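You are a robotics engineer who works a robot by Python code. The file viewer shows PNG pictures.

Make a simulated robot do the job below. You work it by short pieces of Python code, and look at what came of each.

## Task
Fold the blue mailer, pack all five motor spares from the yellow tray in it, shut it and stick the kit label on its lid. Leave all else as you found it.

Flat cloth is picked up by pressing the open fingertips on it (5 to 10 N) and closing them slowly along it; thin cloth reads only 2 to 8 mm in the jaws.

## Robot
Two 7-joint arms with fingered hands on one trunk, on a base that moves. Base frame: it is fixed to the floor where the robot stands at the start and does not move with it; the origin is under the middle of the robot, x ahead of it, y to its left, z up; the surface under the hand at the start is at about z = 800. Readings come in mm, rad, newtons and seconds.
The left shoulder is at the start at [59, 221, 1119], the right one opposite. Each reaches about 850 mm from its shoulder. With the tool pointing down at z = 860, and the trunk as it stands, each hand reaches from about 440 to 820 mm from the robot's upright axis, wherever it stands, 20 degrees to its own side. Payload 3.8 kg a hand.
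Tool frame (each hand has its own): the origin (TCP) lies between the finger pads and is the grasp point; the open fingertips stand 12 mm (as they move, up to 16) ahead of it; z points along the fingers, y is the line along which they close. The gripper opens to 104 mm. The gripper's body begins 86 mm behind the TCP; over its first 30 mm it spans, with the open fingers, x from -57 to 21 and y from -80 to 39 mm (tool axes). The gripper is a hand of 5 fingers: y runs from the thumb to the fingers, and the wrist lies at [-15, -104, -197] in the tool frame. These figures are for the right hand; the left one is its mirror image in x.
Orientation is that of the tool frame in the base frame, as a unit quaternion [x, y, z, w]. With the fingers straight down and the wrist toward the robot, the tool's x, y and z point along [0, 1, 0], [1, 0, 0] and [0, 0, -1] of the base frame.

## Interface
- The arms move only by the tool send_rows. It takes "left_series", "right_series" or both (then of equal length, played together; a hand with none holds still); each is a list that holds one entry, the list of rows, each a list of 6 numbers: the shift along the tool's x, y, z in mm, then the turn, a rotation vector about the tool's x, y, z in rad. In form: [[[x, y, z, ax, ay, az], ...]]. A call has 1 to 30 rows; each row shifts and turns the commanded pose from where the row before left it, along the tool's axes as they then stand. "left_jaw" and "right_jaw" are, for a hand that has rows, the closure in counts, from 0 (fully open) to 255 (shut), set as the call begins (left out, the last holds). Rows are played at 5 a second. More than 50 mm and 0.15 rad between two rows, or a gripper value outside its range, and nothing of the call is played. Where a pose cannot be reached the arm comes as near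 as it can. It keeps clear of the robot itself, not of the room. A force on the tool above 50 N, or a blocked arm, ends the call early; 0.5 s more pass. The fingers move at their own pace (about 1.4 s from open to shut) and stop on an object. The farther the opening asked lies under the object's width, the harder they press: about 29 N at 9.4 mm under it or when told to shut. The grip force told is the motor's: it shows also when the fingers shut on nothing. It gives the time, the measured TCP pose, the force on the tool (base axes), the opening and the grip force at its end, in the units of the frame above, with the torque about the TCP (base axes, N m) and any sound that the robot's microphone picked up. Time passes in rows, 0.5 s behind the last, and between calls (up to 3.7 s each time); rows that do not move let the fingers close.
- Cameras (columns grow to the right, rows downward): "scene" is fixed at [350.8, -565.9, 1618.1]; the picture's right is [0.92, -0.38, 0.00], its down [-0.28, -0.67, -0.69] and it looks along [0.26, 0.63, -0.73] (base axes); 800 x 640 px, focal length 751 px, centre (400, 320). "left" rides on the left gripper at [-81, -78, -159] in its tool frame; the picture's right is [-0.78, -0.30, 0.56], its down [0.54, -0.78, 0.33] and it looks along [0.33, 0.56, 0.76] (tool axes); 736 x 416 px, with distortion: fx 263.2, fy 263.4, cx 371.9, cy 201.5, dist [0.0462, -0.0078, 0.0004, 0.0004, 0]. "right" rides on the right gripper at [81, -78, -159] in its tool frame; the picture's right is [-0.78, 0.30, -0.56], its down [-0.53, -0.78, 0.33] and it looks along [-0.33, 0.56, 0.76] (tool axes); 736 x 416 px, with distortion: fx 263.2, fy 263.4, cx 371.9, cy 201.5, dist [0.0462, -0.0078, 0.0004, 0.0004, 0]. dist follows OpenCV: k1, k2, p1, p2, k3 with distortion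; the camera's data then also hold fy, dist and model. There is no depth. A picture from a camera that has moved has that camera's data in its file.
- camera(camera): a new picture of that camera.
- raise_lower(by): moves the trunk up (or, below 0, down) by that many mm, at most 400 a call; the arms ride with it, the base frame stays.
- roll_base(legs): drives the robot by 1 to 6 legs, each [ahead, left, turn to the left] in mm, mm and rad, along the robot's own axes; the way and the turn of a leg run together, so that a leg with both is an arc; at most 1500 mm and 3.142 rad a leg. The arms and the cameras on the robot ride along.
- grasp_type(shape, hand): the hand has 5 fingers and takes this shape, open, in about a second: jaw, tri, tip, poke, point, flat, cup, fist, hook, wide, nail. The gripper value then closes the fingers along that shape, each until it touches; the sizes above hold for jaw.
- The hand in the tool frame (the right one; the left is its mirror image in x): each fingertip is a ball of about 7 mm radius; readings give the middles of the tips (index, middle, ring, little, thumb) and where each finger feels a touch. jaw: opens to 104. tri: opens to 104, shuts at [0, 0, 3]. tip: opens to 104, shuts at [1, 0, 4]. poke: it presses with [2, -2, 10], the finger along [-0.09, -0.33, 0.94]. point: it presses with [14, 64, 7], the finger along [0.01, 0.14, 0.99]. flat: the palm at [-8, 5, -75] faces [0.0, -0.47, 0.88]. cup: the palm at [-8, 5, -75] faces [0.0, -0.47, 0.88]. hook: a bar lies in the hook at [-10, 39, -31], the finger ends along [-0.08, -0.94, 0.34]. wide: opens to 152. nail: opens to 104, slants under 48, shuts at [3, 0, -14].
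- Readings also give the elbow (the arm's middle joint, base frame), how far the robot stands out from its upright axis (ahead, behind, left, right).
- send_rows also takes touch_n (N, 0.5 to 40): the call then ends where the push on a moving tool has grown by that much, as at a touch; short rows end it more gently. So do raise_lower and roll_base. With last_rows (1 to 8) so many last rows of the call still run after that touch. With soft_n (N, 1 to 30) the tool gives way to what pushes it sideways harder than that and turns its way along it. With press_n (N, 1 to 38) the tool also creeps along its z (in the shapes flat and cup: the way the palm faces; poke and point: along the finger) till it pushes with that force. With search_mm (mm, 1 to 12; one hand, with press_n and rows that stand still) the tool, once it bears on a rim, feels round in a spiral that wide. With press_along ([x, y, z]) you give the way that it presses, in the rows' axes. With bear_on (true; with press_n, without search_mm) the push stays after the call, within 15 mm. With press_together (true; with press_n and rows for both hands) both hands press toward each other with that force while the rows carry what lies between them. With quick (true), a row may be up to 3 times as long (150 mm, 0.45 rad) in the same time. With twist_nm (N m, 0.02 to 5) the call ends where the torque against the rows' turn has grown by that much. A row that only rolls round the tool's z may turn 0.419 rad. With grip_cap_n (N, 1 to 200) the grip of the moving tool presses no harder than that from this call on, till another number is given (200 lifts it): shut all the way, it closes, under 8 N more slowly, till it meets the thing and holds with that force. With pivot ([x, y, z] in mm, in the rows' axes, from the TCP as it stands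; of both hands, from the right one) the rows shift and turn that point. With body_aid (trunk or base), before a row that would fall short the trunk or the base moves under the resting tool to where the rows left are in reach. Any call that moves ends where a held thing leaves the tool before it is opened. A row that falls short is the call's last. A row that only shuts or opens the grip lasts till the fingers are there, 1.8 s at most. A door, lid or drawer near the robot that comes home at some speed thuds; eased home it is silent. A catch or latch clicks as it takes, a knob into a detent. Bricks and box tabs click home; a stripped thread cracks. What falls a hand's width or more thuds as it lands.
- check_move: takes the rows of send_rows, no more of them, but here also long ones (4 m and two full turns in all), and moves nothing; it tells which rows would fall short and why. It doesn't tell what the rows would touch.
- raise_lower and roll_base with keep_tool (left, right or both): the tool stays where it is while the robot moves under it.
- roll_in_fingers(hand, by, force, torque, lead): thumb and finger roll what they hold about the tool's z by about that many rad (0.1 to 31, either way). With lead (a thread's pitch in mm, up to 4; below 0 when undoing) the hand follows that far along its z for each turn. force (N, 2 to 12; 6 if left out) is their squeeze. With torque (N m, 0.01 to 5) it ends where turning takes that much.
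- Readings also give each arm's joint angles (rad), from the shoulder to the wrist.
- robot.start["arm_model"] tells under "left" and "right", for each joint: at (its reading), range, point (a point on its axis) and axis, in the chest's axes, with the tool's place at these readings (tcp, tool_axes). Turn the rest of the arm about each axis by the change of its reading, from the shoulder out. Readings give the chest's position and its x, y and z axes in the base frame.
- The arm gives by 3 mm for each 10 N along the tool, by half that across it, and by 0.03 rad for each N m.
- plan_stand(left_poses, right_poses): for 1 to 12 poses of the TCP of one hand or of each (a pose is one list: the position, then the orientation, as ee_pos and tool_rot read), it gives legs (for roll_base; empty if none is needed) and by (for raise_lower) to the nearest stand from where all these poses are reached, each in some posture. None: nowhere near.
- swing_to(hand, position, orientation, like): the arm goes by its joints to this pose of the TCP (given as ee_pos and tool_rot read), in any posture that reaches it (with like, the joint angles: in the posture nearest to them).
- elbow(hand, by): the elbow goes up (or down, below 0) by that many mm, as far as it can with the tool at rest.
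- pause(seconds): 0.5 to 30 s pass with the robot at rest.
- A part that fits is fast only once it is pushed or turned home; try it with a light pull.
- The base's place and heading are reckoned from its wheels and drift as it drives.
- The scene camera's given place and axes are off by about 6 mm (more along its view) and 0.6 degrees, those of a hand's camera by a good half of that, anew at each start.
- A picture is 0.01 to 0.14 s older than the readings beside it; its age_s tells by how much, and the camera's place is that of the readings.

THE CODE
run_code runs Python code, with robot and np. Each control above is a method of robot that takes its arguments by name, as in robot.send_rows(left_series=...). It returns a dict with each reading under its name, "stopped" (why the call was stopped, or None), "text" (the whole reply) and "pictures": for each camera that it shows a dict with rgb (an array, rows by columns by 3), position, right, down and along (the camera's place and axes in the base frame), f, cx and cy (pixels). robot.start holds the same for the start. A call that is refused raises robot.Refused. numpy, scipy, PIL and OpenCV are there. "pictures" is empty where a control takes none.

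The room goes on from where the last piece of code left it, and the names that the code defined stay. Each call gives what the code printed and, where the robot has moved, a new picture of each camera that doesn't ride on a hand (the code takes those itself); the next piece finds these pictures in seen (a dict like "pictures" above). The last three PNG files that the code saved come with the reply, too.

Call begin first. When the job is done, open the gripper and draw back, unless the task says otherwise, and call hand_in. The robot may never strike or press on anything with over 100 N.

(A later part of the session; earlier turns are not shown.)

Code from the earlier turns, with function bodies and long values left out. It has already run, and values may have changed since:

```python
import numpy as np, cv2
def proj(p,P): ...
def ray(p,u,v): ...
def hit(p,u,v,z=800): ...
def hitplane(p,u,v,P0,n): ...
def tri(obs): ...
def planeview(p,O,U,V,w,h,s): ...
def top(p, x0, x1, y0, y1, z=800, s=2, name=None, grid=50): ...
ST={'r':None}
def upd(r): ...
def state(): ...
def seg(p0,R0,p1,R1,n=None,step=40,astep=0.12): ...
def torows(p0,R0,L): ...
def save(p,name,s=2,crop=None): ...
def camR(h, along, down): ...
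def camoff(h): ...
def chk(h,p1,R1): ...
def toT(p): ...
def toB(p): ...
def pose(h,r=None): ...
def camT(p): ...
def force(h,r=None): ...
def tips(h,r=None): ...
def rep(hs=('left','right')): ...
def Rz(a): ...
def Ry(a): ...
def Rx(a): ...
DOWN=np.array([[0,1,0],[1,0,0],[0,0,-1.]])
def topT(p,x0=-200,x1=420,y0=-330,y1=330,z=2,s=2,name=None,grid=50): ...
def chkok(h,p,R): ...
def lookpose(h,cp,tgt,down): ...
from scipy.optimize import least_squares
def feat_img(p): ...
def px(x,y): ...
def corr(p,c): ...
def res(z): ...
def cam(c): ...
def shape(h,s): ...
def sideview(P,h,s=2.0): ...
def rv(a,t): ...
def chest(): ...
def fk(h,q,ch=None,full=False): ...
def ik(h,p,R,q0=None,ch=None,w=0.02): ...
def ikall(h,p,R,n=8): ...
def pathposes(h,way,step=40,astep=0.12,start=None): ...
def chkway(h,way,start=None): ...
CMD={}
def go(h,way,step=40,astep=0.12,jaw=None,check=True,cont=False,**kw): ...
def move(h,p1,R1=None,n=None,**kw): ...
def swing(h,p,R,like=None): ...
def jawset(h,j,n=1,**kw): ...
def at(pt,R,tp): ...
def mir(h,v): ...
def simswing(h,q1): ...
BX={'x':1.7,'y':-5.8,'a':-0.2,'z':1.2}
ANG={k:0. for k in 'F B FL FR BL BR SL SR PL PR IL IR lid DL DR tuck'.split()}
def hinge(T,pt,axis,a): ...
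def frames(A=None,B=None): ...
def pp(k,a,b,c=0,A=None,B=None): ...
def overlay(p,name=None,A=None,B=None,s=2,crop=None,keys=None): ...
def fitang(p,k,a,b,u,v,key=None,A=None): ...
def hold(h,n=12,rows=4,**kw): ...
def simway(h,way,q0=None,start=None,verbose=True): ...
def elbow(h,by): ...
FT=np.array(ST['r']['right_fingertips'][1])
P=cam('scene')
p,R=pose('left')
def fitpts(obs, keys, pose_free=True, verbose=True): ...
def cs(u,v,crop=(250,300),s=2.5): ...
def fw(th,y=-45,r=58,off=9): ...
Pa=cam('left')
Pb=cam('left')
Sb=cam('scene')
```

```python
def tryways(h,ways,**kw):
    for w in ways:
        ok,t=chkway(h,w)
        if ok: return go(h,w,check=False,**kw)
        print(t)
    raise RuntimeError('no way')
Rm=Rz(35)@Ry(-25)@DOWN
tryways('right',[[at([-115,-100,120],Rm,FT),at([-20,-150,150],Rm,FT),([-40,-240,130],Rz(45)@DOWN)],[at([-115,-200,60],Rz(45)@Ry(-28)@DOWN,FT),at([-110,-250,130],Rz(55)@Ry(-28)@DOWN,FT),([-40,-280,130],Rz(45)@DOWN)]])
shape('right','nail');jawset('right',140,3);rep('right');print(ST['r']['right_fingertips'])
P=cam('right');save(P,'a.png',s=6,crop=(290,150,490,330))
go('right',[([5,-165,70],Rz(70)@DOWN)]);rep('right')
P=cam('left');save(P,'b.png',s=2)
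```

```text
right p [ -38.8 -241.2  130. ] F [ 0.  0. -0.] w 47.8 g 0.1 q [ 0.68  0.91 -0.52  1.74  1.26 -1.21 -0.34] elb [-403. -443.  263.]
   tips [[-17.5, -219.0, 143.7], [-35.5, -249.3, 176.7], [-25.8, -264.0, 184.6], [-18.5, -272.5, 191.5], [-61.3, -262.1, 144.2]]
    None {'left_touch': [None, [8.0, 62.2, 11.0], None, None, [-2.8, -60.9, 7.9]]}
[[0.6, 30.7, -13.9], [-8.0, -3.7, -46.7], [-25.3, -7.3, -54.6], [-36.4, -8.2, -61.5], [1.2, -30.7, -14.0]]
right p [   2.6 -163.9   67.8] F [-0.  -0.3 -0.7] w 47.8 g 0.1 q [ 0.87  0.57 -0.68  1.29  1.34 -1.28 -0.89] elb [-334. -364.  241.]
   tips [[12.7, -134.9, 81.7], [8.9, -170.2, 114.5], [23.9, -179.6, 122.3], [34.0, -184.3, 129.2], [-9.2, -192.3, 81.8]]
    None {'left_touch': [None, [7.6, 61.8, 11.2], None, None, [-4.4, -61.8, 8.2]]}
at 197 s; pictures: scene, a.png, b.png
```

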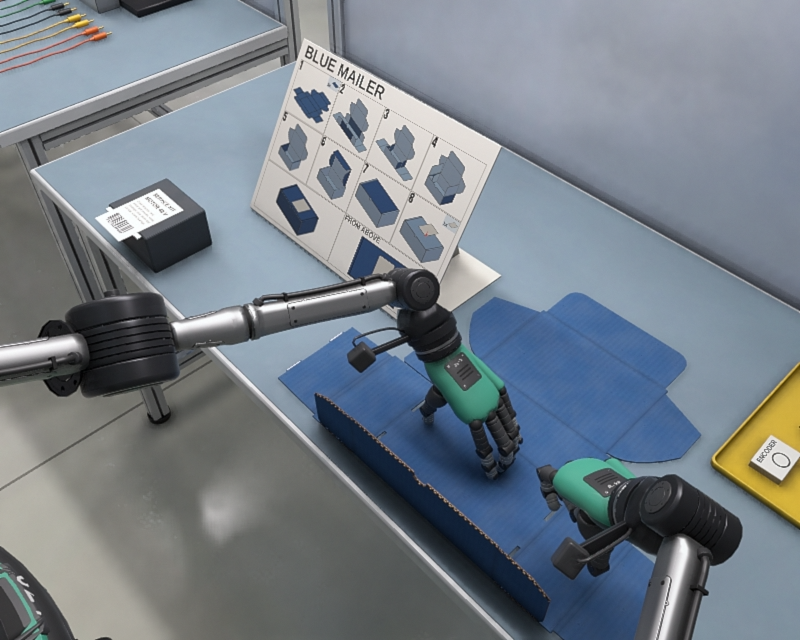

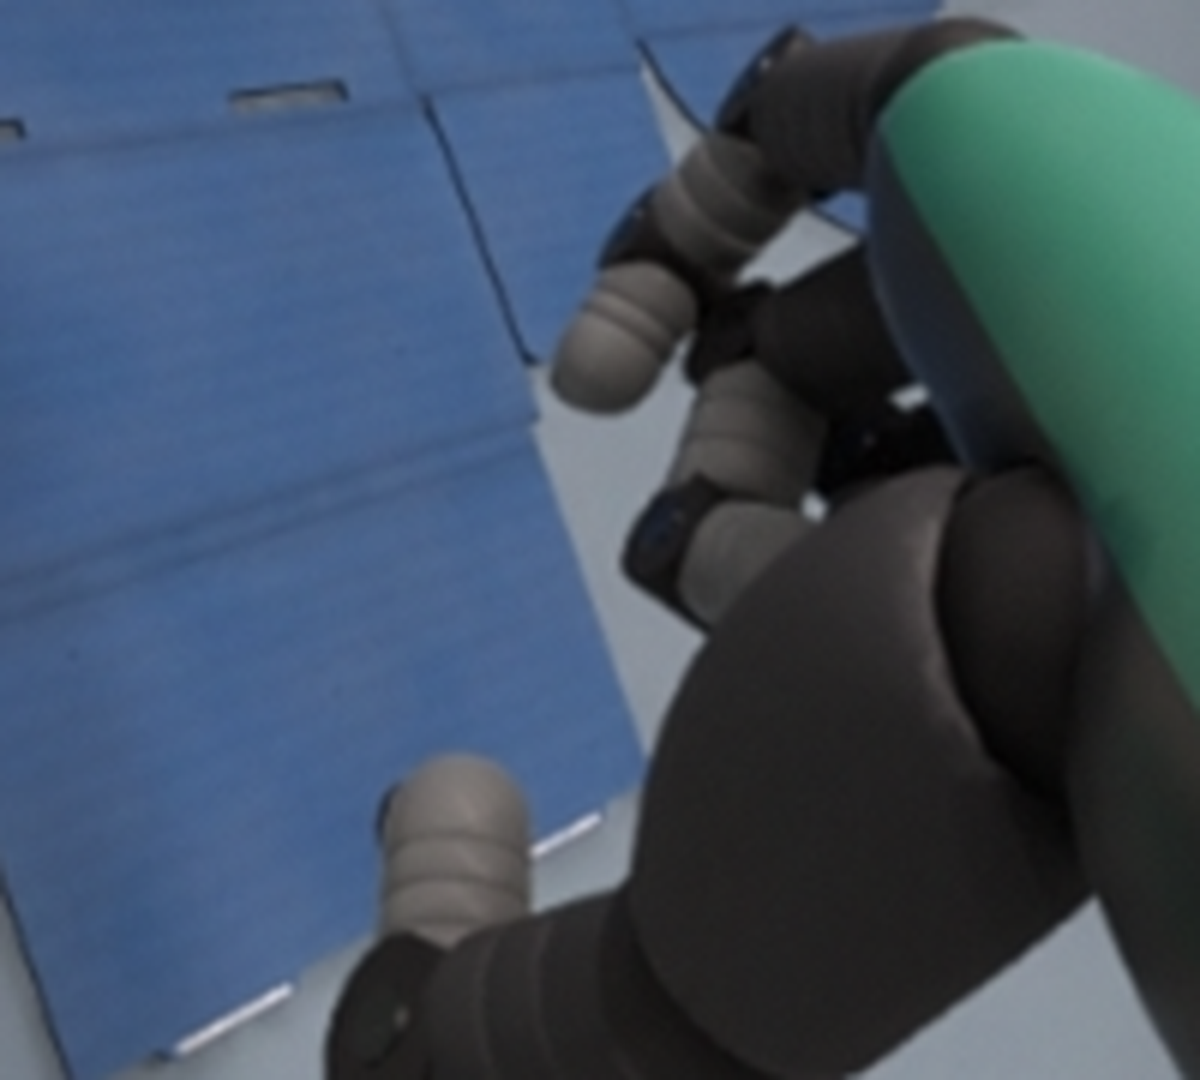

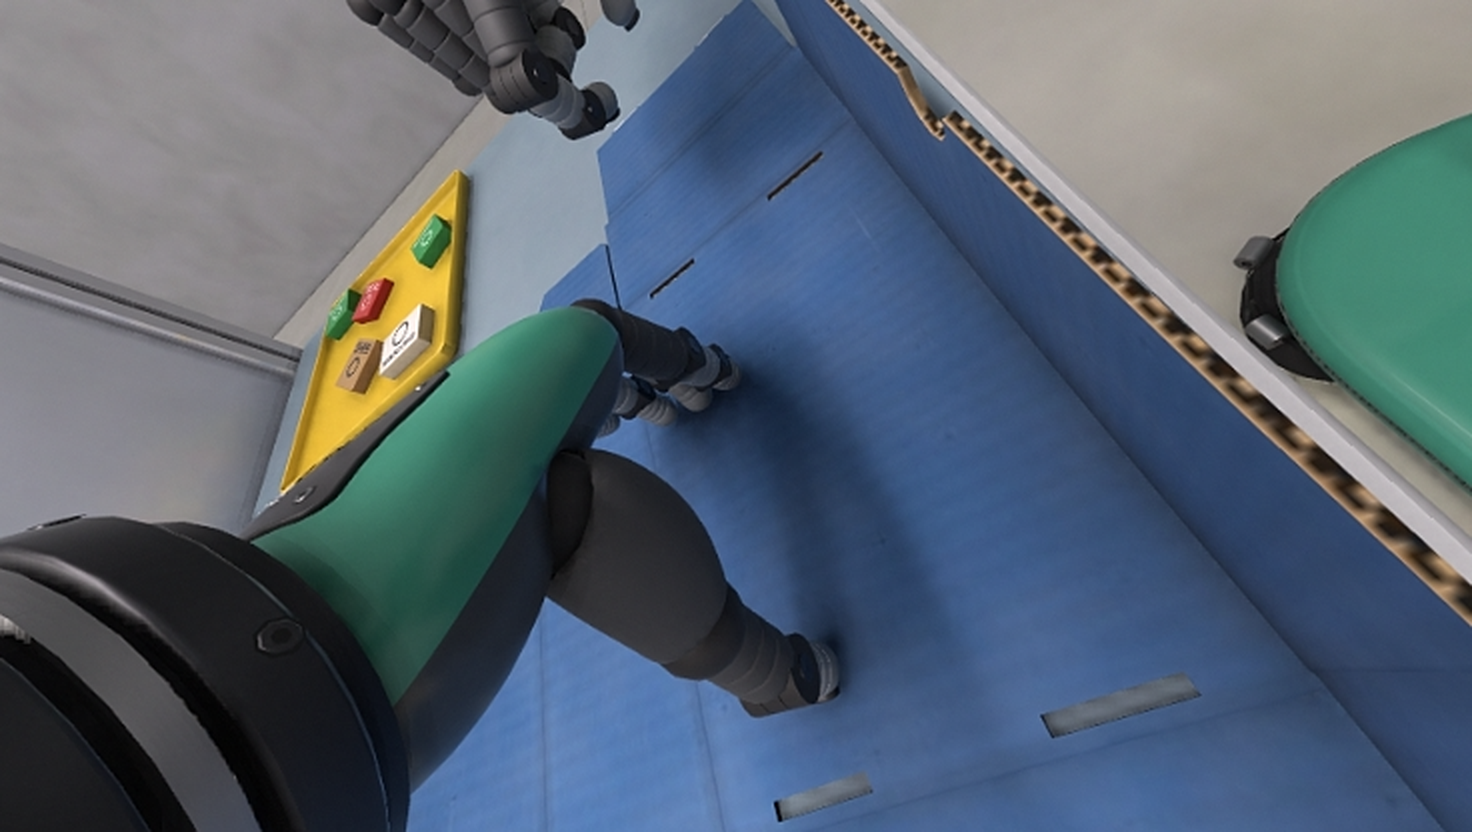

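```python
TT=np.array([1.2,-30.7,-14.0])
Rs=Rz(90)@Ry(-8)@DOWN
e=pp('IR',0,-80);print(e)
go('right',[([5,-250,70],Rs),at([e[0],e[1]-18,25],Rs,TT)]);rep('right')
go('right',[at([e[0],e[1]-18,2],Rs,TT)],step=2,cont=True,touch_n=3);rep('right')
P=cam('right');save(P,'a.png',s=5,crop=(270,150,520,380))
```

```text
[   8.61258634 -294.54971325    1.2       ]
right p [  10.5 -282.3   17.5] F [1.  0.9 0.6] w 47.8 g 0.0 q [ 1.2   0.37 -0.6   0.2   1.48 -1.56 -1.96] elb [-264. -313.  310.]
   tips [[9.6, -253.9, 35.6], [18.3, -292.5, 63.3], [35.5, -297.1, 70.7], [46.6, -298.9, 77.5], [9.4, -314.7, 27.0]]
    None {'left_touch': [None, [8.8, 62.6, 11.3], None, None, [-4.4, -62.2, 7.8]]}
Traceback (most recent call last):
  File "code36", line 6, in <module>
    go('right',[at([e[0],e[1]-18,2],Rs,TT)],step=2,cont=True,touch_n=3);rep('right')
    ~~^^^^^^^^^^^^^^^^^^^^^^^^^^^^^^^^^^^^^^^^^^^^^^^^^^^^^^^^^^^^^^^^^
RuntimeError: right hand would fall short: row 1 (row 1: the arm is stretched; short by 25.0 mm and 0.017 rad; the last pose is in reach with the trunk moved by -100.0 mm; with body_aid the robot looks for a place from which the rows are in reach)
at 201 s; pictures: scene
```

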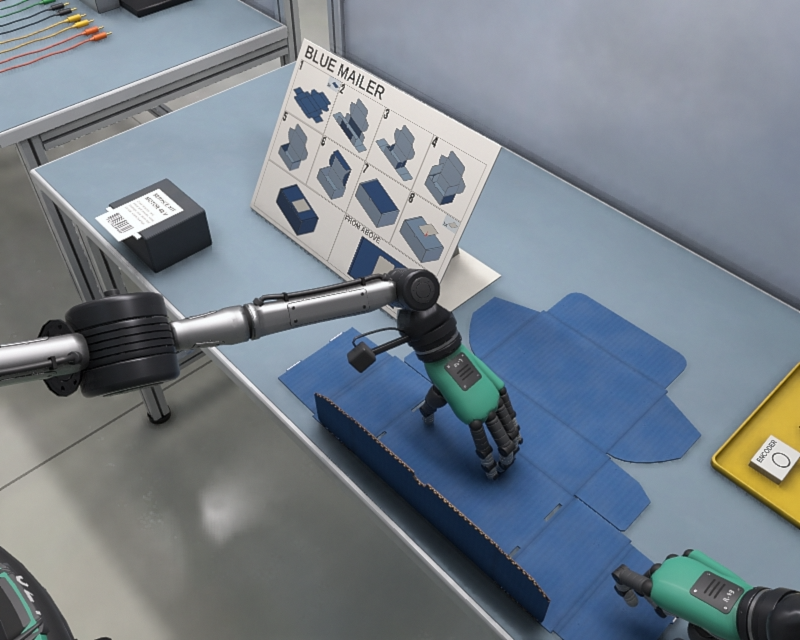

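```python
go('right',[([-30,-270,130],Rz(70)@DOWN)]);
p,R=pose('left');go('left',[(p+[0,0,20],R),([0,60,130],R)],step=25)
p,R=lookpose('right',[-170,-420,230],[-300,0,-100],[0,0,-1]);print(p,chkway('right',[(p,R)]))
p,R=lookpose('right',[-120,-380,300],[-230,-100,0],[0,-1,-1]);print(p,chkway('right',[(p,R)]))
go('right',[(p,R)]);rep()
Pq=cam('right');save(Pq,'a.png')
```

```text
Traceback (most recent call last):
  File "code37", line 2, in <module>
    go('right',[([-30,-270,130],Rz(70)@DOWN)]);
    ~~^^^^^^^^^^^^^^^^^^^^^^^^^^^^^^^^^^^^^^^^
RuntimeError: right hand would fall short: row 1, 2, 3 (row 1: joint 4 at its end (1 is at the shoulder); short by 36.0 mm and 0.105 rad; another posture of the arm reaches the last pose; with body_aid the robot looks for a place from which the rows are in reach)
at 203 s; pictures: scene
```

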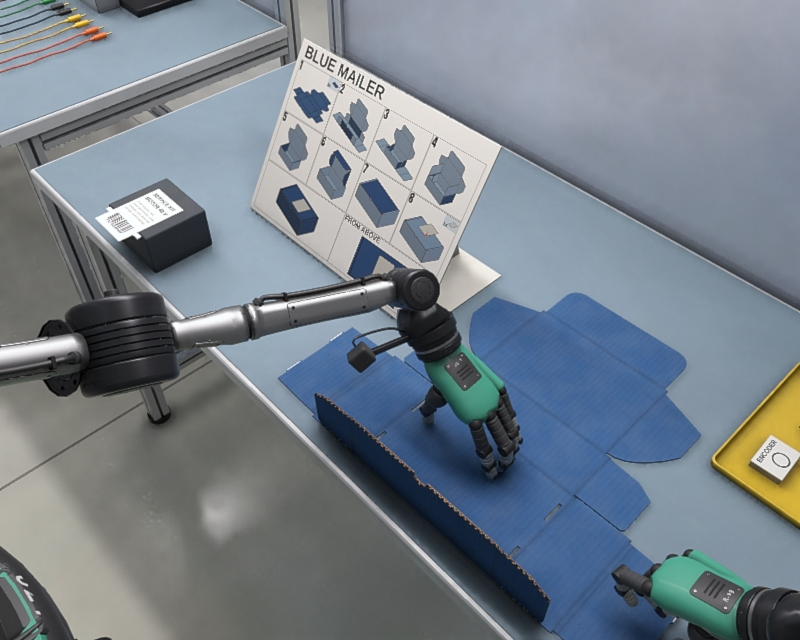

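```python
p1,R1=np.array([-20,-270,130.]),Rz(75)@DOWN
q,e_,m=ik('right',p1,R1,[1.0,0.6,-0.6,1.2,1.4,-1.4,-1.0]);print(q.round(2),e_,m);simswing('right',q)
```

```text
[ 1.1   0.92 -0.96  1.32  1.78 -1.3  -1.09] 0.021770587014194577 0.7064771427272518
[[11.0, -282.0, 19.0], [33.0, -304.0, 48.0], [43.0, -315.0, 75.0], [43.0, -315.0, 99.0], [33.0, -307.0, 116.0], [12.0, -291.0, 126.0], [-20.0, -270.0, 130.0]]
at 203 s; pictures: none, as the robot has not moved
```

```python
swing('right',p1,R1,q)
p,R=pose('left');go('left',[(p+[0,0,20],R),([0,60,130],R)],step=25)
p,R=lookpose('right',[-120,-380,300],[-230,-100,0],[0,-1,-1]);print(p,chkway('right',[(p,R)]))
go('right',[(p,R)]);rep()
Pq=cam('right');save(Pq,'a.png')
```

```text
[-171.74042438 -280.19757957  140.97671441] (True, 'every row is in reach')
left p [ -2.1  58.2 123.1] F [ 0.7  0.1 -0.5] w 96.2 g 0.0 q [ 1.05  0.35 -0.76  1.19  1.37 -1.45 -0.99] elb [-283.  304.  264.]
   tips [[-5.2, 0.0, 119.7], [11.0, -0.8, 118.7], [27.3, -1.1, 123.2], [42.9, 3.1, 142.5], [-3.2, 117.2, 122.1]]
right p [-175.5 -279.3  141.2] F [-0.8 -0.4 -0.5] w 47.8 g 0.1 q [ 0.99  0.9  -0.96  1.16  2.18 -1.92 -0.88] elb [-361. -435.  297.]
   tips [[-161.4, -251.2, 153.4], [-136.4, -290.7, 165.7], [-119.6, -296.1, 157.7], [-107.3, -298.4, 153.9], [-170.3, -311.8, 148.7]]
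at 212 s; pictures: scene, a.png
```

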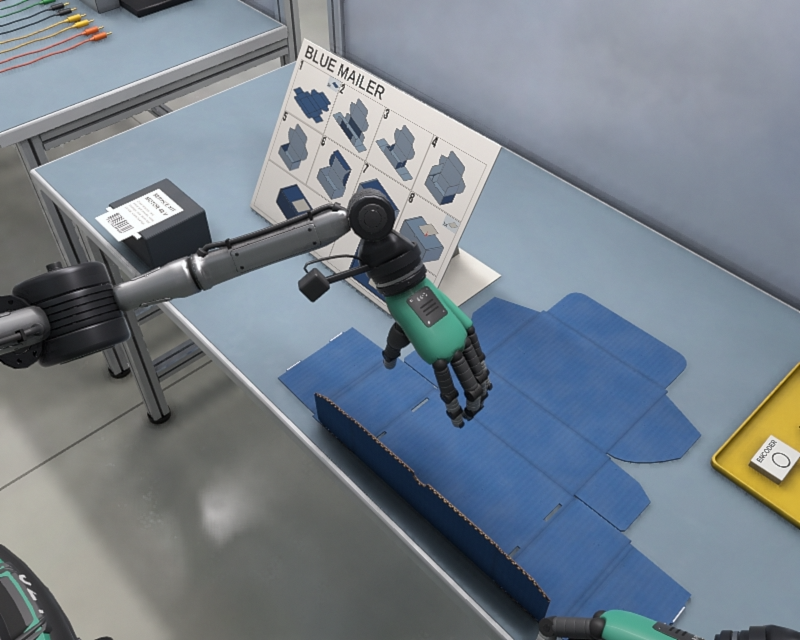

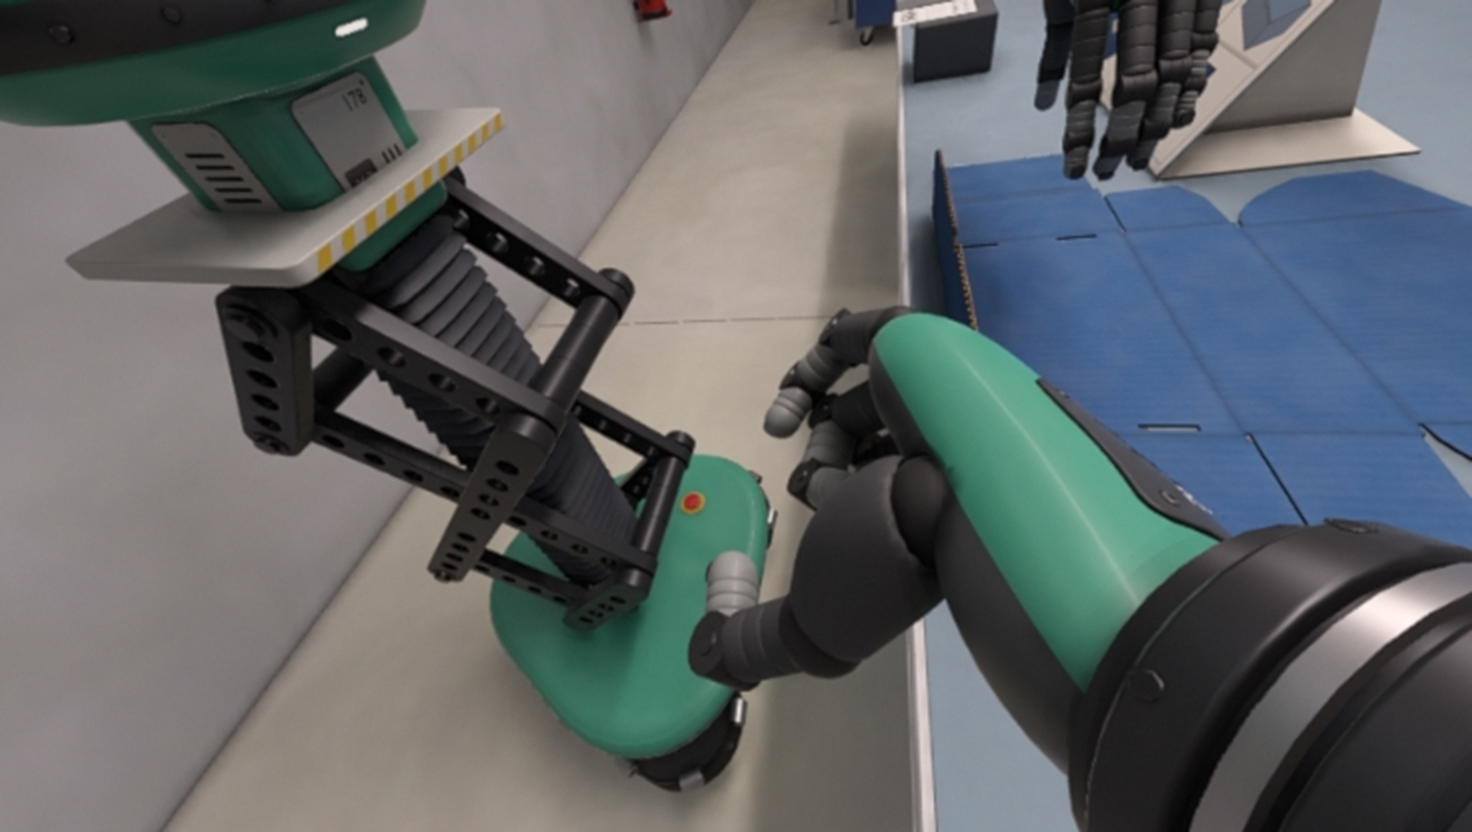

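```python
def sym(P,a,b,yc=0):
    f=lambda x: np.r_[proj(P,[x[0],yc-x[1],x[2]])[0]-np.array(a)/2,proj(P,[x[0],yc+x[1],x[2]])[0]-np.array(b)/2]
    s=least_squares(f,[-400,100,0]);return s.x.round(),s.fun.round(1)
print(sym(Pq,(295,270),(503,113)),sym(Pq,(545,425),(622,285)),sym(Pq,(645,578),(685,442)))
print(toT([*ST['r']['robot x, y, heading'][:2],0]),chest())
```

```text
(array([-491.,  140.,  167.]), array([ 0.3,  0.4, -0.5, -0.6])) (array([-421.,  109.,  -19.]), array([-0.2, -0.1,  0.3,  0.2])) (array([-424.,  113., -320.]), array([-0.6, -0.2,  0.8,  0.2]))
[-561.57217607    2.17739758 -800.        ] (array([-5.67060353e+02,  4.19582474e-01,  4.09600000e+02]), array([[ 9.96607084e-01,  2.72615216e-03,  8.25016612e-02],
       [-2.70563593e-03,  1.00002462e+00, -3.54823345e-04],
       [-8.25000000e-02,  1.00000000e-04,  9.96600000e-01]]))
at 212 s; pictures: none, as the robot has not moved
```

```python
go('left',[([-140,80,160],Rz(-65)@DOWN)])
go('right',[([-140,-230,160],Rz(60)@DOWN)])
r=upd(robot.roll_base(legs=[[190,0,0]]));print(r['stopped'],r['robot x, y, heading']);rep()
state()
Pl=cam('left');Pr=cam('right');Ps=cam('scene')
overlay(Pl,'a.png');overlay(Pr,'b.png')
```

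```text
None [266.7, -260.3, 0.351]
left p [ 45.4  76.1 159.6] F [-0.1  0.1  0. ] w 96.2 g 0.0 q [ 0.69  0.75 -0.64  2.09  1.19 -1.36 -0.21] elb [-191.  403.  234.]
   tips [[64.9, 21.2, 156.4], [80.2, 26.7, 155.4], [95.4, 32.7, 160.1], [108.1, 42.5, 179.4], [21.8, 130.1, 158.4]]
right p [  42.8 -234.   162.3] F [ 0.2  0.5 -0.1] w 47.8 g 0.0 q [ 0.84  1.36 -0.84  2.08  1.69 -0.99 -0.48] elb [-274. -503.  363.]
   tips [[57.8, -207.2, 176.3], [47.5, -241.3, 209.0], [60.6, -253.1, 217.0], [69.6, -259.5, 224.0], [26.2, -259.9, 176.2]]
at 221 s; pictures: scene, a.png, b.png
```

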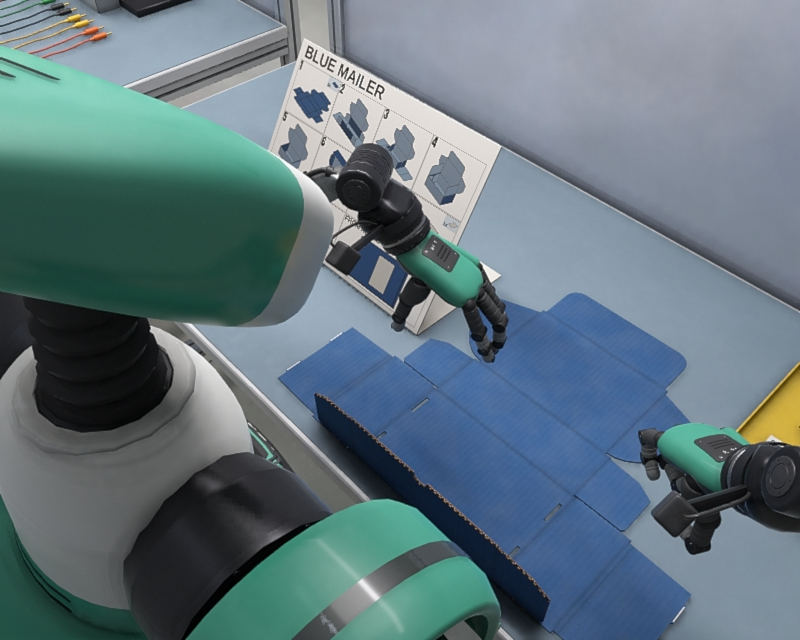

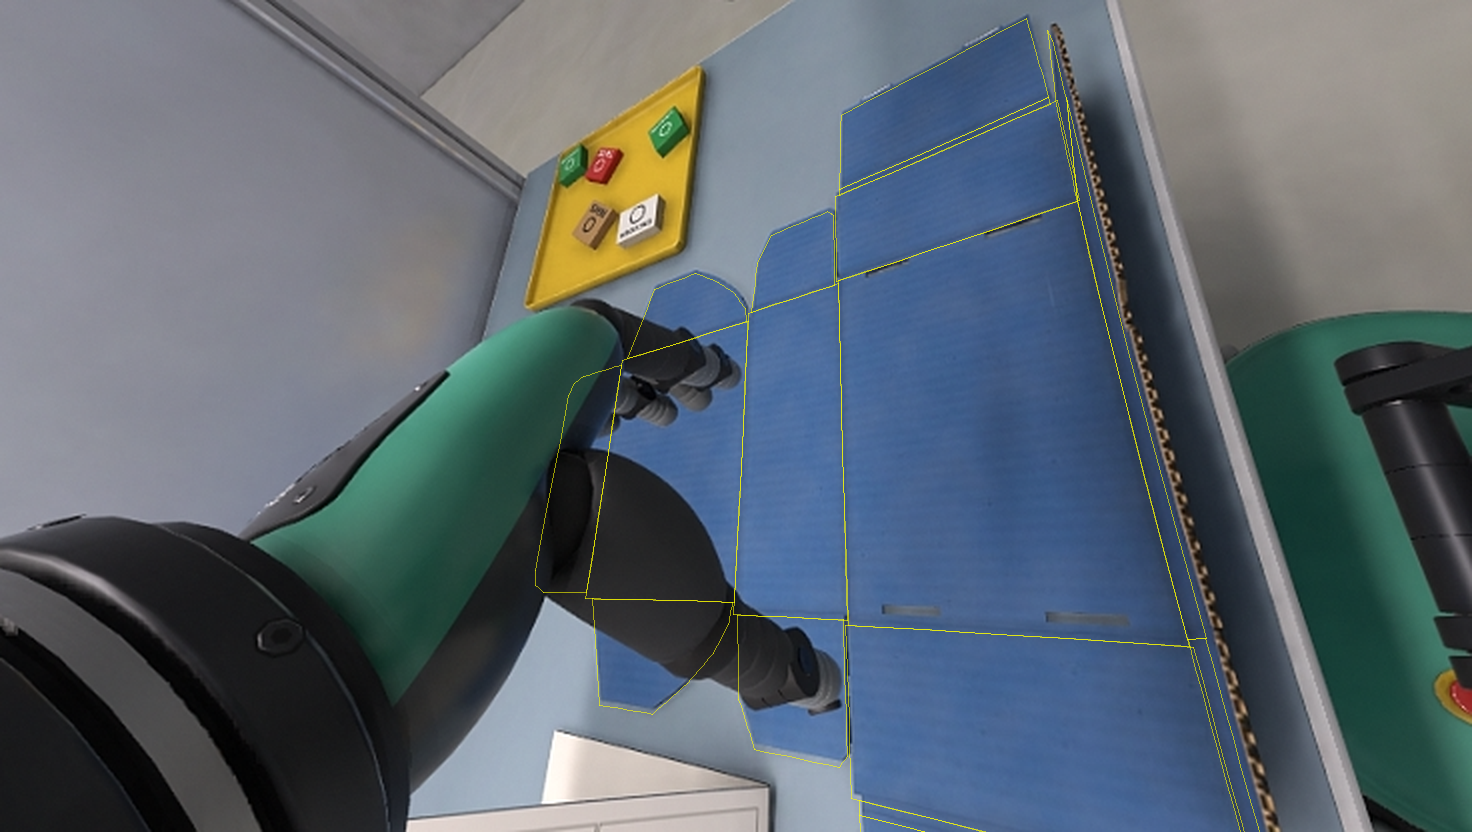

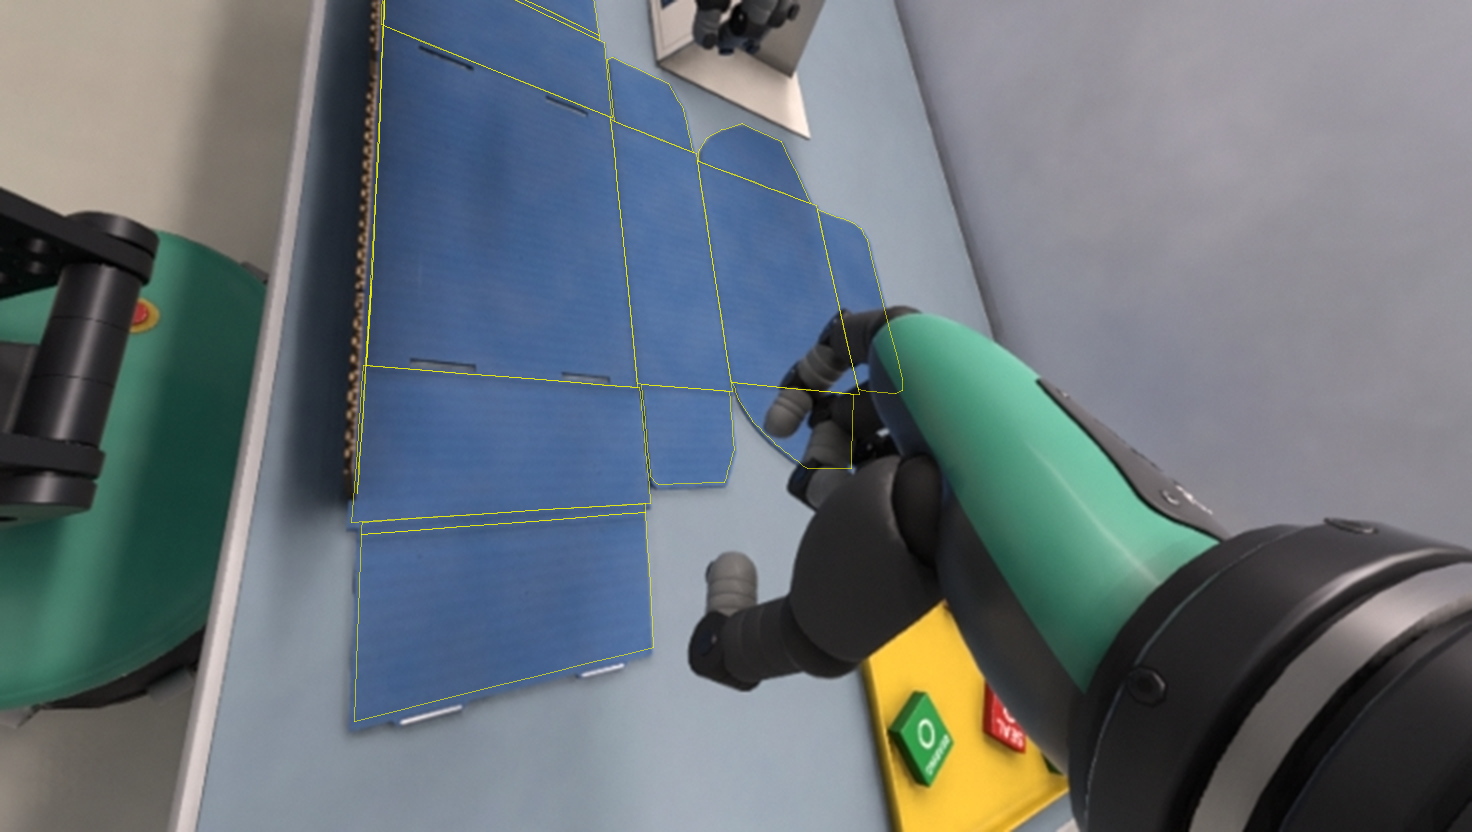

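```python
def H(u,v): return (u/2-0.5,v/2-0.5)
fitpts([(Pr,'IR',-71,-80,*H(349,730)),(Pr,'IR',71,-80,*H(655,654)),(Pr,'base',-39.5,-114,*H(443,365)),(Pr,'base',39.5,-114,*H(586,378)),(Pr,'base',-39.5,115,*H(446,57)),(Pr,'base',39.5,115,*H(566,105)),
 (Pl,'base',-39.5,115,*H(1086,618)),(Pl,'base',39.5,115,*H(911,610)),(Pl,'base',-39.5,-114,*H(1013,228)),(Pl,'base',39.5,-114,*H(887,270)),(Pl,'F',-81.5,0,*H(1125,292))],['F'])
RL=Rz(-88)@DOWN
go('left',[([22,30,110],RL),([22,30,24],RL)]);rep('left')
go('left',[([22,30,4],RL)],step=3,cont=True);state();rep('left')
e=pp('DR',82,-72);print(e)
Rs=Rz(80)@Ry(-8)@DOWN
print(chkway('right',[at([e[0],e[1]-16,60],Rs,TT),at([e[0],e[1]-16,5],Rs,TT)]))
simway('right',[at([e[0],e[1]-16,60],Rs,TT),at([e[0],e[1]-16,5],Rs,TT)]);
```

```text
{'x': 2.1, 'y': -9.5, 'a': 1.1, 'z': 1.2} {'F': 88.4} res 4.2
left p [22.9 27.8 25.9] F [-0.7 -0.2 -0.2] w 96.2 g 0.0 q [ 0.6   0.61 -0.84  1.84  1.2  -1.22 -0.73] elb [-195.  367.  197.]
   tips [[19.7, -30.4, 22.4], [35.9, -31.3, 21.4], [52.2, -31.5, 26.1], [67.8, -27.5, 45.4], [21.9, 86.8, 25.0]]
left p [22.1 29.8 13.6] F [-1.6  3.7 14.9] w 96.6 g 0.1 q [ 0.57  0.62 -0.84  1.81  1.22 -1.17 -0.78] elb [-203.  368.  193.]
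   tips [[18.8, -28.4, 11.8], [35.3, -27.5, 11.5], [51.3, -29.5, 15.9], [66.6, -24.9, 35.3], [21.2, 88.7, 10.9]]
    None {'left_touch': [None, [7.7, 61.1, 11.6], None, None, [0.4, -59.1, 8.3]]}
[ 246.37722281 -186.69444019    1.2       ]
(False, 'right hand would fall short: row 7, 8 (row 7: the arm is stretched; short by 15.0 mm and 0.0 rad; the last pose is in reach with the trunk moved by -100.0 mm; with body_aid the robot looks for a place from which the rows are in reach)')
[  85. -221.  139.] [ 0.81  1.15 -0.8   1.88  1.64 -1.07 -0.61] 0.0 0.63 [-239. -483.  317.]
[ 127. -209.  117.] [ 0.88  0.97 -0.84  1.65  1.64 -1.12 -0.77] 0.0 0.86 [-203. -454.  293.]
[ 169. -196.   95.] [ 0.94  0.79 -0.86  1.39  1.65 -1.17 -0.96] 0.0 0.83 [-167. -417.  277.]
[ 211. -184.   73.] [ 1.02  0.58 -0.85  1.04  1.65 -1.24 -1.19] 0.0 0.77 [-128. -368.  272.]
[ 253. -171.   50.] [ 1.22  0.25 -0.72  0.36  1.55 -1.34 -1.57] 0.5 0.33 [ -75. -279.  305.]
[ 253. -171.   -5.] [ 1.19  0.18 -0.67  0.2   1.52 -1.22 -1.72] 15.0 0.17 [ -75. -260.  298.]
at 228 s; pictures: scene
```

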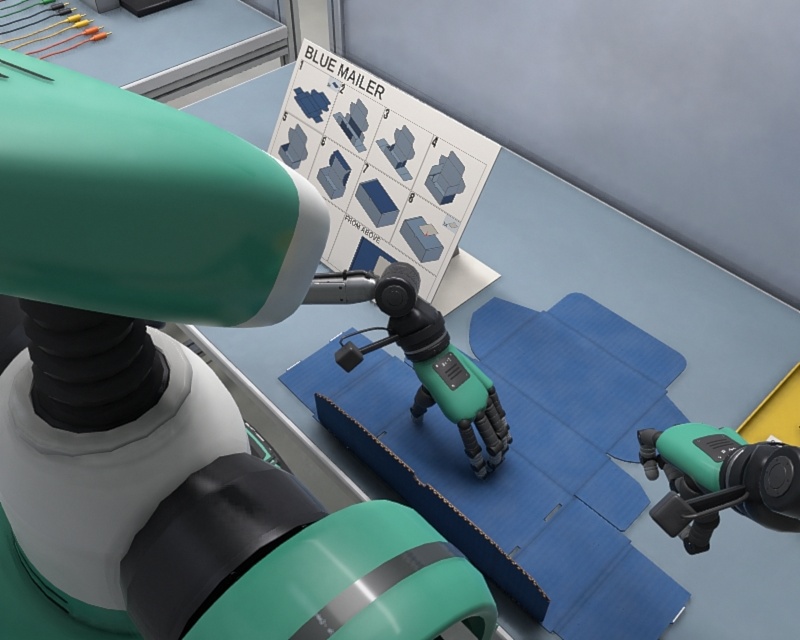

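```python
e=pp('DR',50,-61.9);d=np.array([np.cos(np.radians(55)),np.sin(np.radians(55)),0]);print(e)
Rs=Rz(55)@Ry(-8)@DOWN
s0=e-d*18
go('right',[at([s0[0],s0[1],60],Rs,TT),at([s0[0],s0[1],22],Rs,TT)]);rep('right')
go('right',[at([s0[0],s0[1],2],Rs,TT)],step=2,cont=True,touch_n=3);rep('right')
P=cam('right');save(P,'a.png',s=5,crop=(270,150,520,380))
```

```text
[ 214.18285948 -177.2322539     1.2       ]
right p [ 225.3 -167.3   11.6] F [-1.  -0.1  0. ] w 47.8 g 0.0 q [ 0.91  0.62 -0.94  1.14  1.55 -0.84 -0.85] elb [-148. -374.  249.]
   tips [[241.2, -143.7, 29.7], [225.8, -180.3, 57.3], [237.3, -194.1, 64.7], [245.2, -202.0, 71.4], [205.7, -193.1, 21.1]]
    None {'left_touch': [None, [9.1, 62.1, 10.4], None, None, [-4.0, -61.9, 8.1]]}
STOP right stopped in row 9 (right hand): the force on the tool changed by as much as was asked; the commanded pose now lies on the row's line, as far along as the tool got
right p [ 225.3 -168.7   -2. ] F [-0.9  0.8  2.2] w 44.8 g 0.1 q [ 0.89  0.6  -0.94  1.12  1.55 -0.83 -0.87] elb [-148. -371.  245.]
   tips [[241.2, -145.0, 16.0], [226.0, -181.5, 43.8], [237.4, -195.2, 51.1], [245.4, -203.1, 57.8], [204.8, -193.8, 7.1]]
    stopped in row 9 (right hand): the force on the tool changed by as much as was asked; the commanded pose now lies on the row's line, as far along as the tool got {'left_touch': [None, None, None, None, [-0.6, -57.5, 8.2]], 'right_touch': [None, None, None, None, [-1.5, -34.3, -7.5]]}
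at 235 s; pictures: scene, a.png
```

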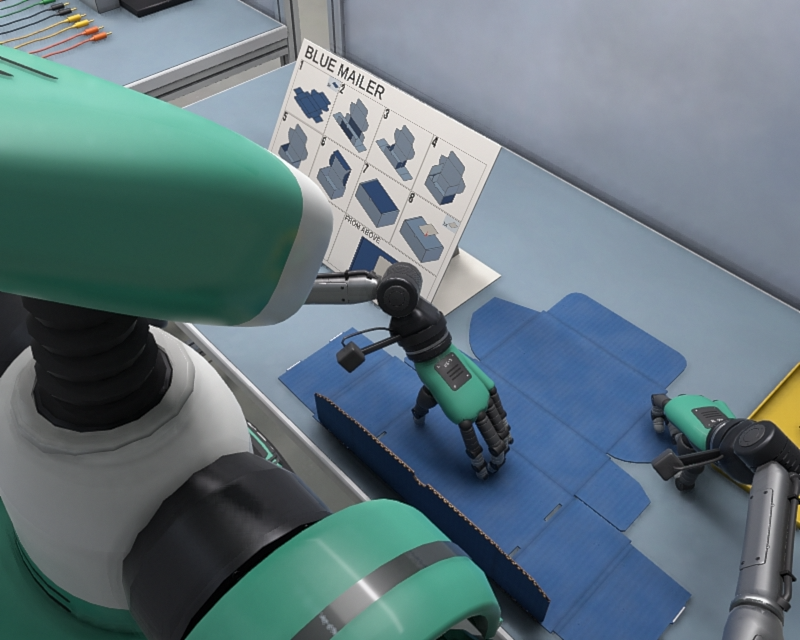

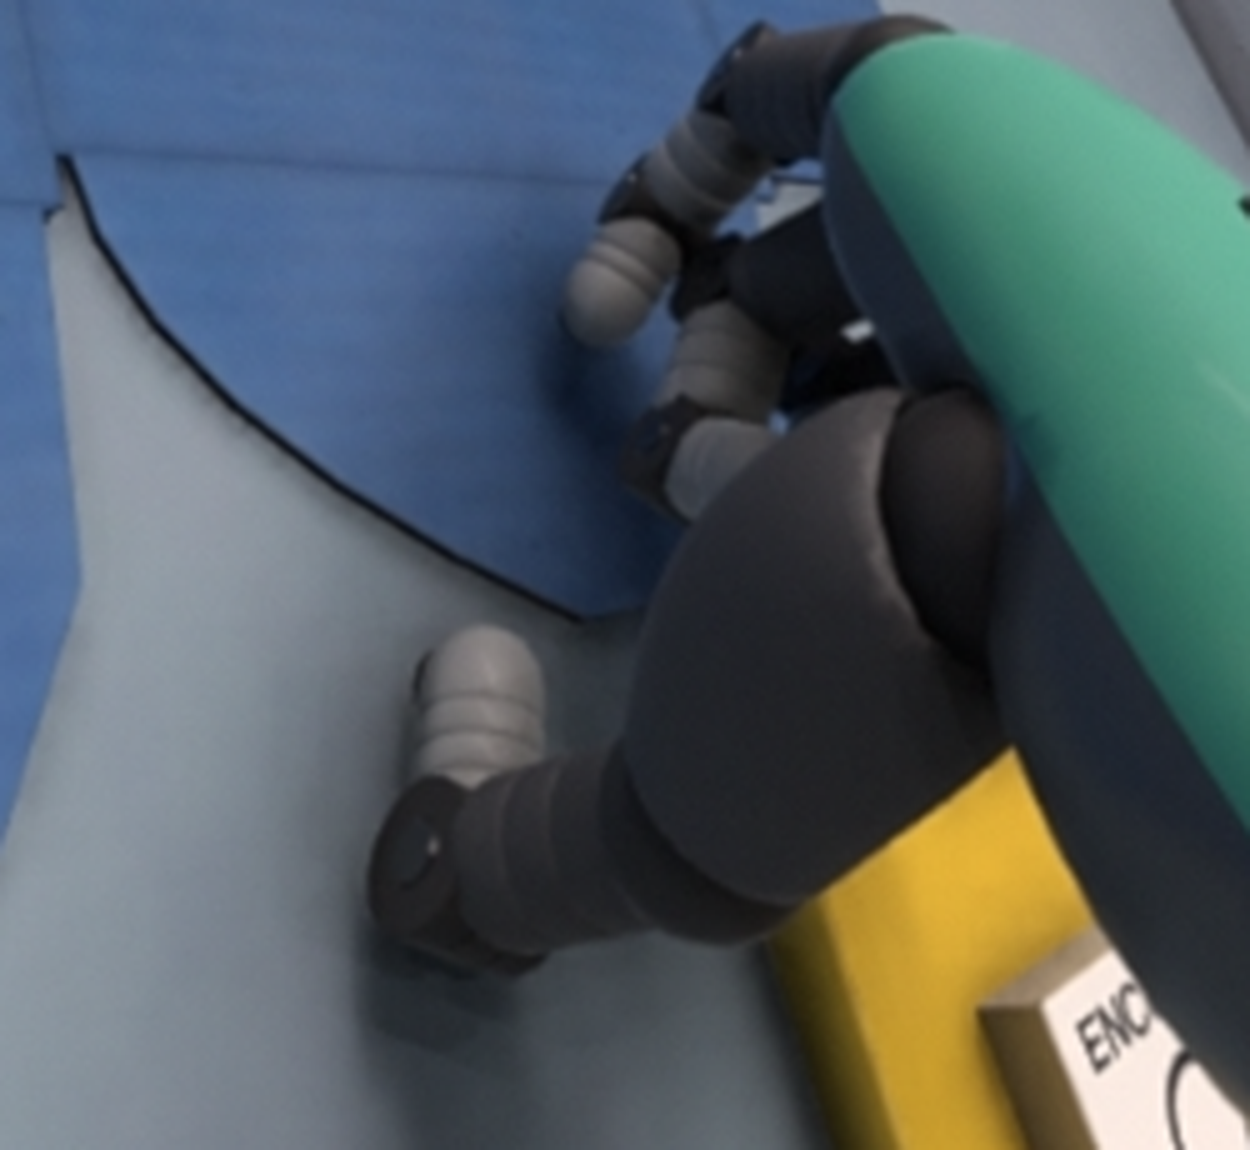

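```python
rep('left')
p,R=pose('right')
for k in range(4):
    go('right',[(p+d*(8+5*k)+[0,0,-1.5],R)],step=2,cont=k>0,touch_n=5);state();rep('right')
    if ST['r']['stopped']: break
P=cam('right');save(P,'a.png',s=5,crop=(270,150,520,380))
```

```text
left p [23.7 28.6 12.9] F [ 0.1 -0.   0.9] w 95.9 g 0.1 q [ 0.57  0.62 -0.84  1.81  1.21 -1.17 -0.78] elb [-199.  366.  195.]
   tips [[20.3, -29.5, 10.7], [37.1, -32.8, 11.0], [52.9, -30.7, 14.7], [68.2, -26.2, 34.1], [20.5, 85.3, 9.5]]
    stopped in row 9 (right hand): the force on the tool changed by as much as was asked; the commanded pose now lies on the row's line, as far along as the tool got {'left_touch': [None, None, None, None, [-0.6, -57.5, 8.2]], 'right_touch': [None, None, None, None, [-1.5, -34.3, -7.5]]}
right p [ 229.  -160.6   -2.2] F [-0.3 -1.2  3.4] w 47.2 g 0.1 q [ 0.9   0.57 -0.94  1.09  1.54 -0.83 -0.88] elb [-144. -363.  243.]
   tips [[244.9, -136.9, 15.8], [229.8, -173.4, 43.5], [241.3, -187.2, 50.9], [249.3, -195.1, 57.6], [209.4, -187.4, 8.1]]
    None {'left_touch': [None, [7.6, 63.4, 11.6], None, None, [0.2, -60.8, 9.1]], 'right_touch': [None, None, None, None, [-3.4, -35.4, -7.1]]}
right p [ 232.6 -156.6   -2.2] F [-1.1 -1.5  4.6] w 47.2 g 0.1 q [ 0.91  0.56 -0.94  1.07  1.53 -0.83 -0.87] elb [-141. -362.  242.]
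   tips [[248.6, -132.9, 15.8], [233.4, -169.4, 43.6], [244.8, -183.2, 50.9], [252.8, -191.1, 57.6], [213.0, -183.4, 8.1]]
    None {'left_touch': [None, [6.1, 61.3, 11.0], None, None, [0.1, -57.9, 10.2]], 'right_touch': [None, None, None, None, [-3.2, -34.6, -7.1]]}
right p [ 235.  -151.7   -2.4] F [-1.3 -1.7  3.4] w 46.2 g 0.1 q [ 0.92  0.54 -0.95  1.05  1.53 -0.83 -0.88] elb [-141. -356.  243.]
   tips [[251.0, -128.1, 15.6], [235.8, -164.6, 43.3], [247.3, -178.3, 50.7], [255.3, -186.2, 57.4], [214.8, -178.0, 8.7]]
    None {'left_touch': [None, [7.2, 62.2, 11.2], None, None, [-1.7, -58.4, 8.6]], 'right_touch': [None, None, None, None, [-1.6, -32.1, -6.7]]}
right p [ 238.  -150.3   -2.3] F [-1.3 -2.2  4.5] w 47.6 g 0.1 q [ 0.93  0.53 -0.95  1.03  1.53 -0.83 -0.88] elb [-135. -350.  246.]
   tips [[254.0, -126.7, 15.7], [238.8, -163.1, 43.5], [250.2, -176.9, 50.8], [258.2, -184.8, 57.5], [218.7, -175.8, 7.3]]
    None {'left_touch': [None, [6.9, 62.0, 11.1], None, None, [-1.4, -56.3, 8.6]], 'right_touch': [None, None, None, None, [-1.6, -31.5, -7.6]]}
at 243 s; pictures: scene, a.png
```

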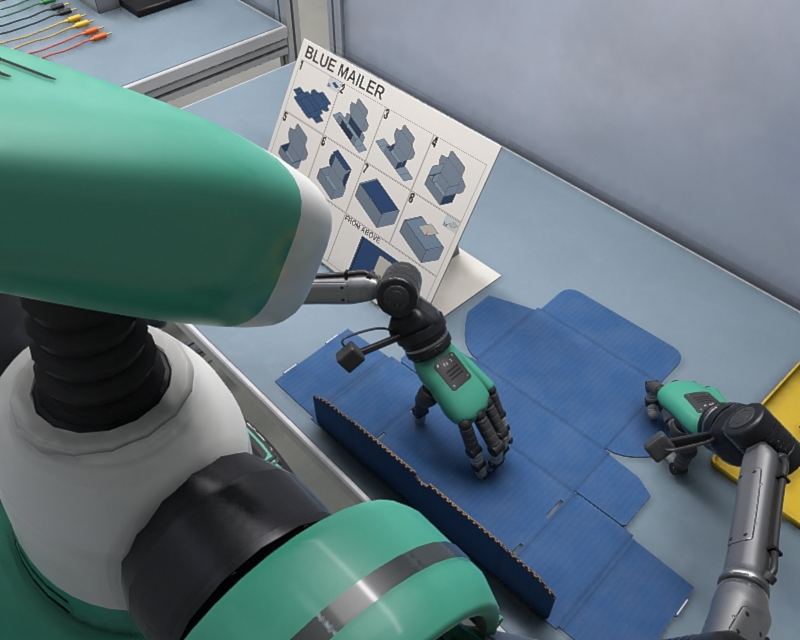

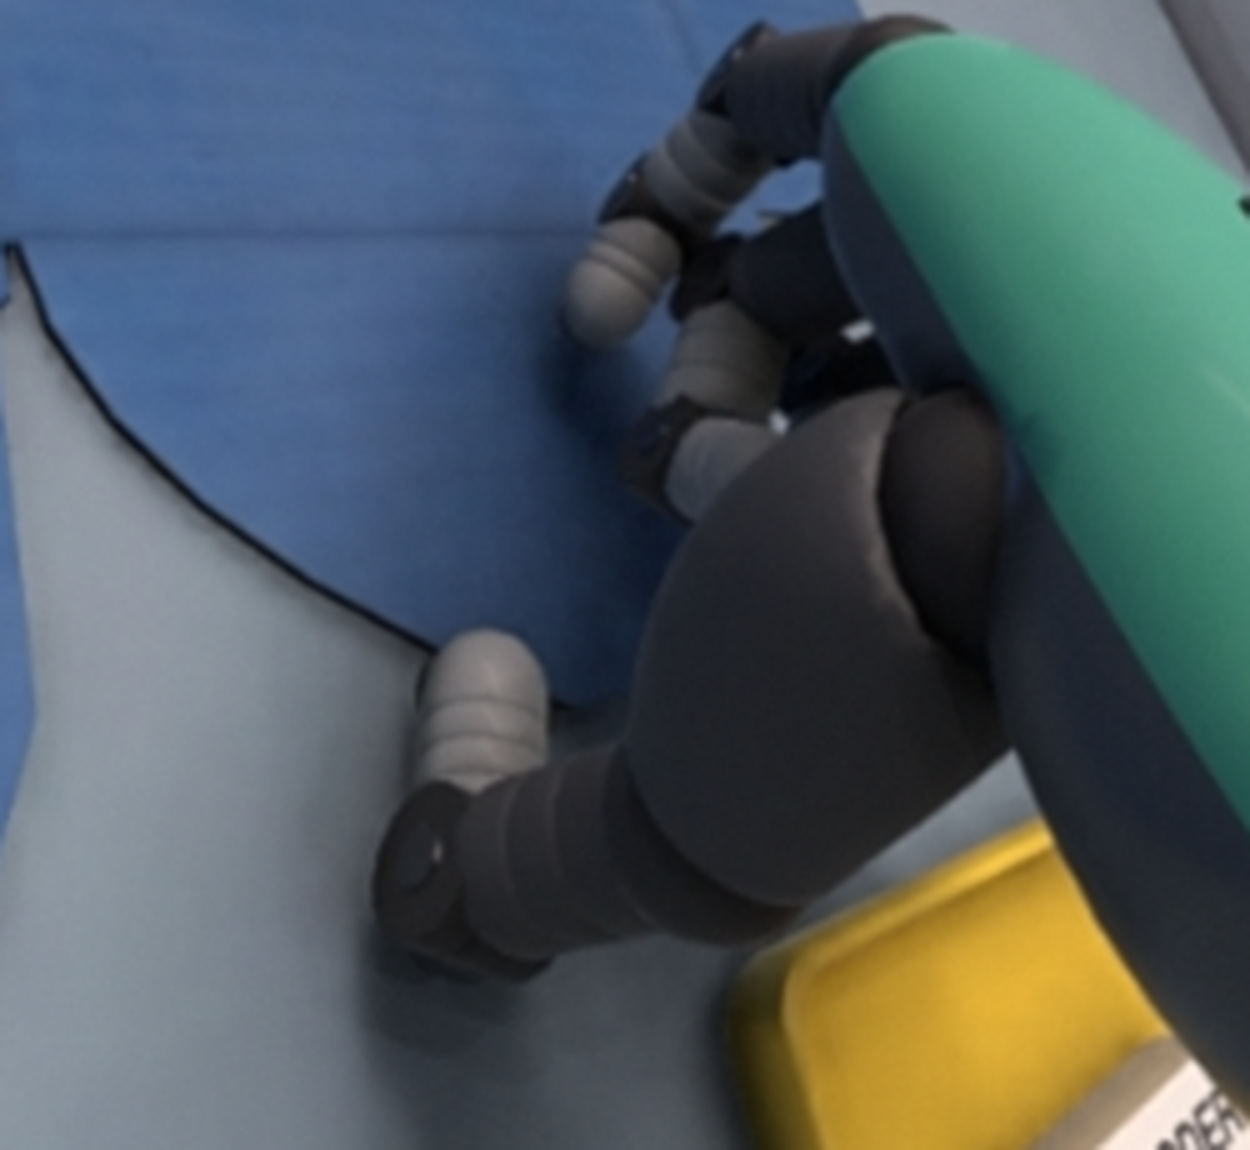

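```python
def press(h,dz):
    p,R=pose(h);go(h,[(p+[0,0,-dz],R)],step=3);state();rep(h)
press('left',8)
p,R=CMD['right']
go('right',[(p+d*5,R)],step=1.5,cont=True);state();rep('right')
P=cam('right');save(P,'a.png',s=4,crop=(270,150,520,380))
go('right',[(p+d*6+[0,0,14],R)],step=2,cont=True);state();rep('right')
P=cam('right');save(P,'b.png',s=4,crop=(270,150,520,380))
```

```text
left p [25.  28.9 12. ] F [-0.3  1.8 18.3] w 94.4 g 0.1 q [ 0.57  0.61 -0.84  1.81  1.2  -1.16 -0.78] elb [-204.  366.  197.]
   tips [[22.0, -29.3, 9.7], [38.3, -29.8, 10.5], [54.5, -30.4, 13.8], [69.7, -25.9, 33.3], [21.8, 84.3, 9.5]]
    None {'left_touch': [None, [6.7, 61.5, 11.1], None, None, [-4.2, -62.7, 7.4]], 'right_touch': [None, None, None, None, [-2.5, -34.0, -7.4]]}
right p [ 240.5 -147.4   -1.7] F [-2.9 -5.1  5.4] w 46.8 g 0.1 q [ 0.94  0.51 -0.95  1.01  1.52 -0.83 -0.88] elb [-134. -346.  244.]
   tips [[256.4, -123.7, 16.2], [241.3, -160.1, 44.1], [252.8, -173.9, 51.4], [260.8, -181.7, 58.2], [220.4, -174.4, 7.8]]
    None {'left_touch': [None, [6.4, 64.2, 10.6], None, None, [-4.0, -62.7, 7.8]], 'right_touch': [None, None, None, None, [1.2, -30.9, -7.1]]}
right p [ 241.3 -143.2   10.7] F [-0.   0.   0.3] w 46.1 g 0.1 q [ 0.95  0.52 -0.95  1.05  1.51 -0.84 -0.85] elb [-133. -351.  249.]
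   tips [[257.2, -119.6, 28.8], [242.0, -156.2, 56.4], [253.5, -170.0, 63.7], [261.5, -177.9, 70.4], [222.5, -169.3, 21.3]]
    None {'left_touch': [None, [6.9, 62.8, 10.7], None, None, [-4.5, -64.2, 7.5]]}
at 252 s; pictures: scene, a.png, b.png
```

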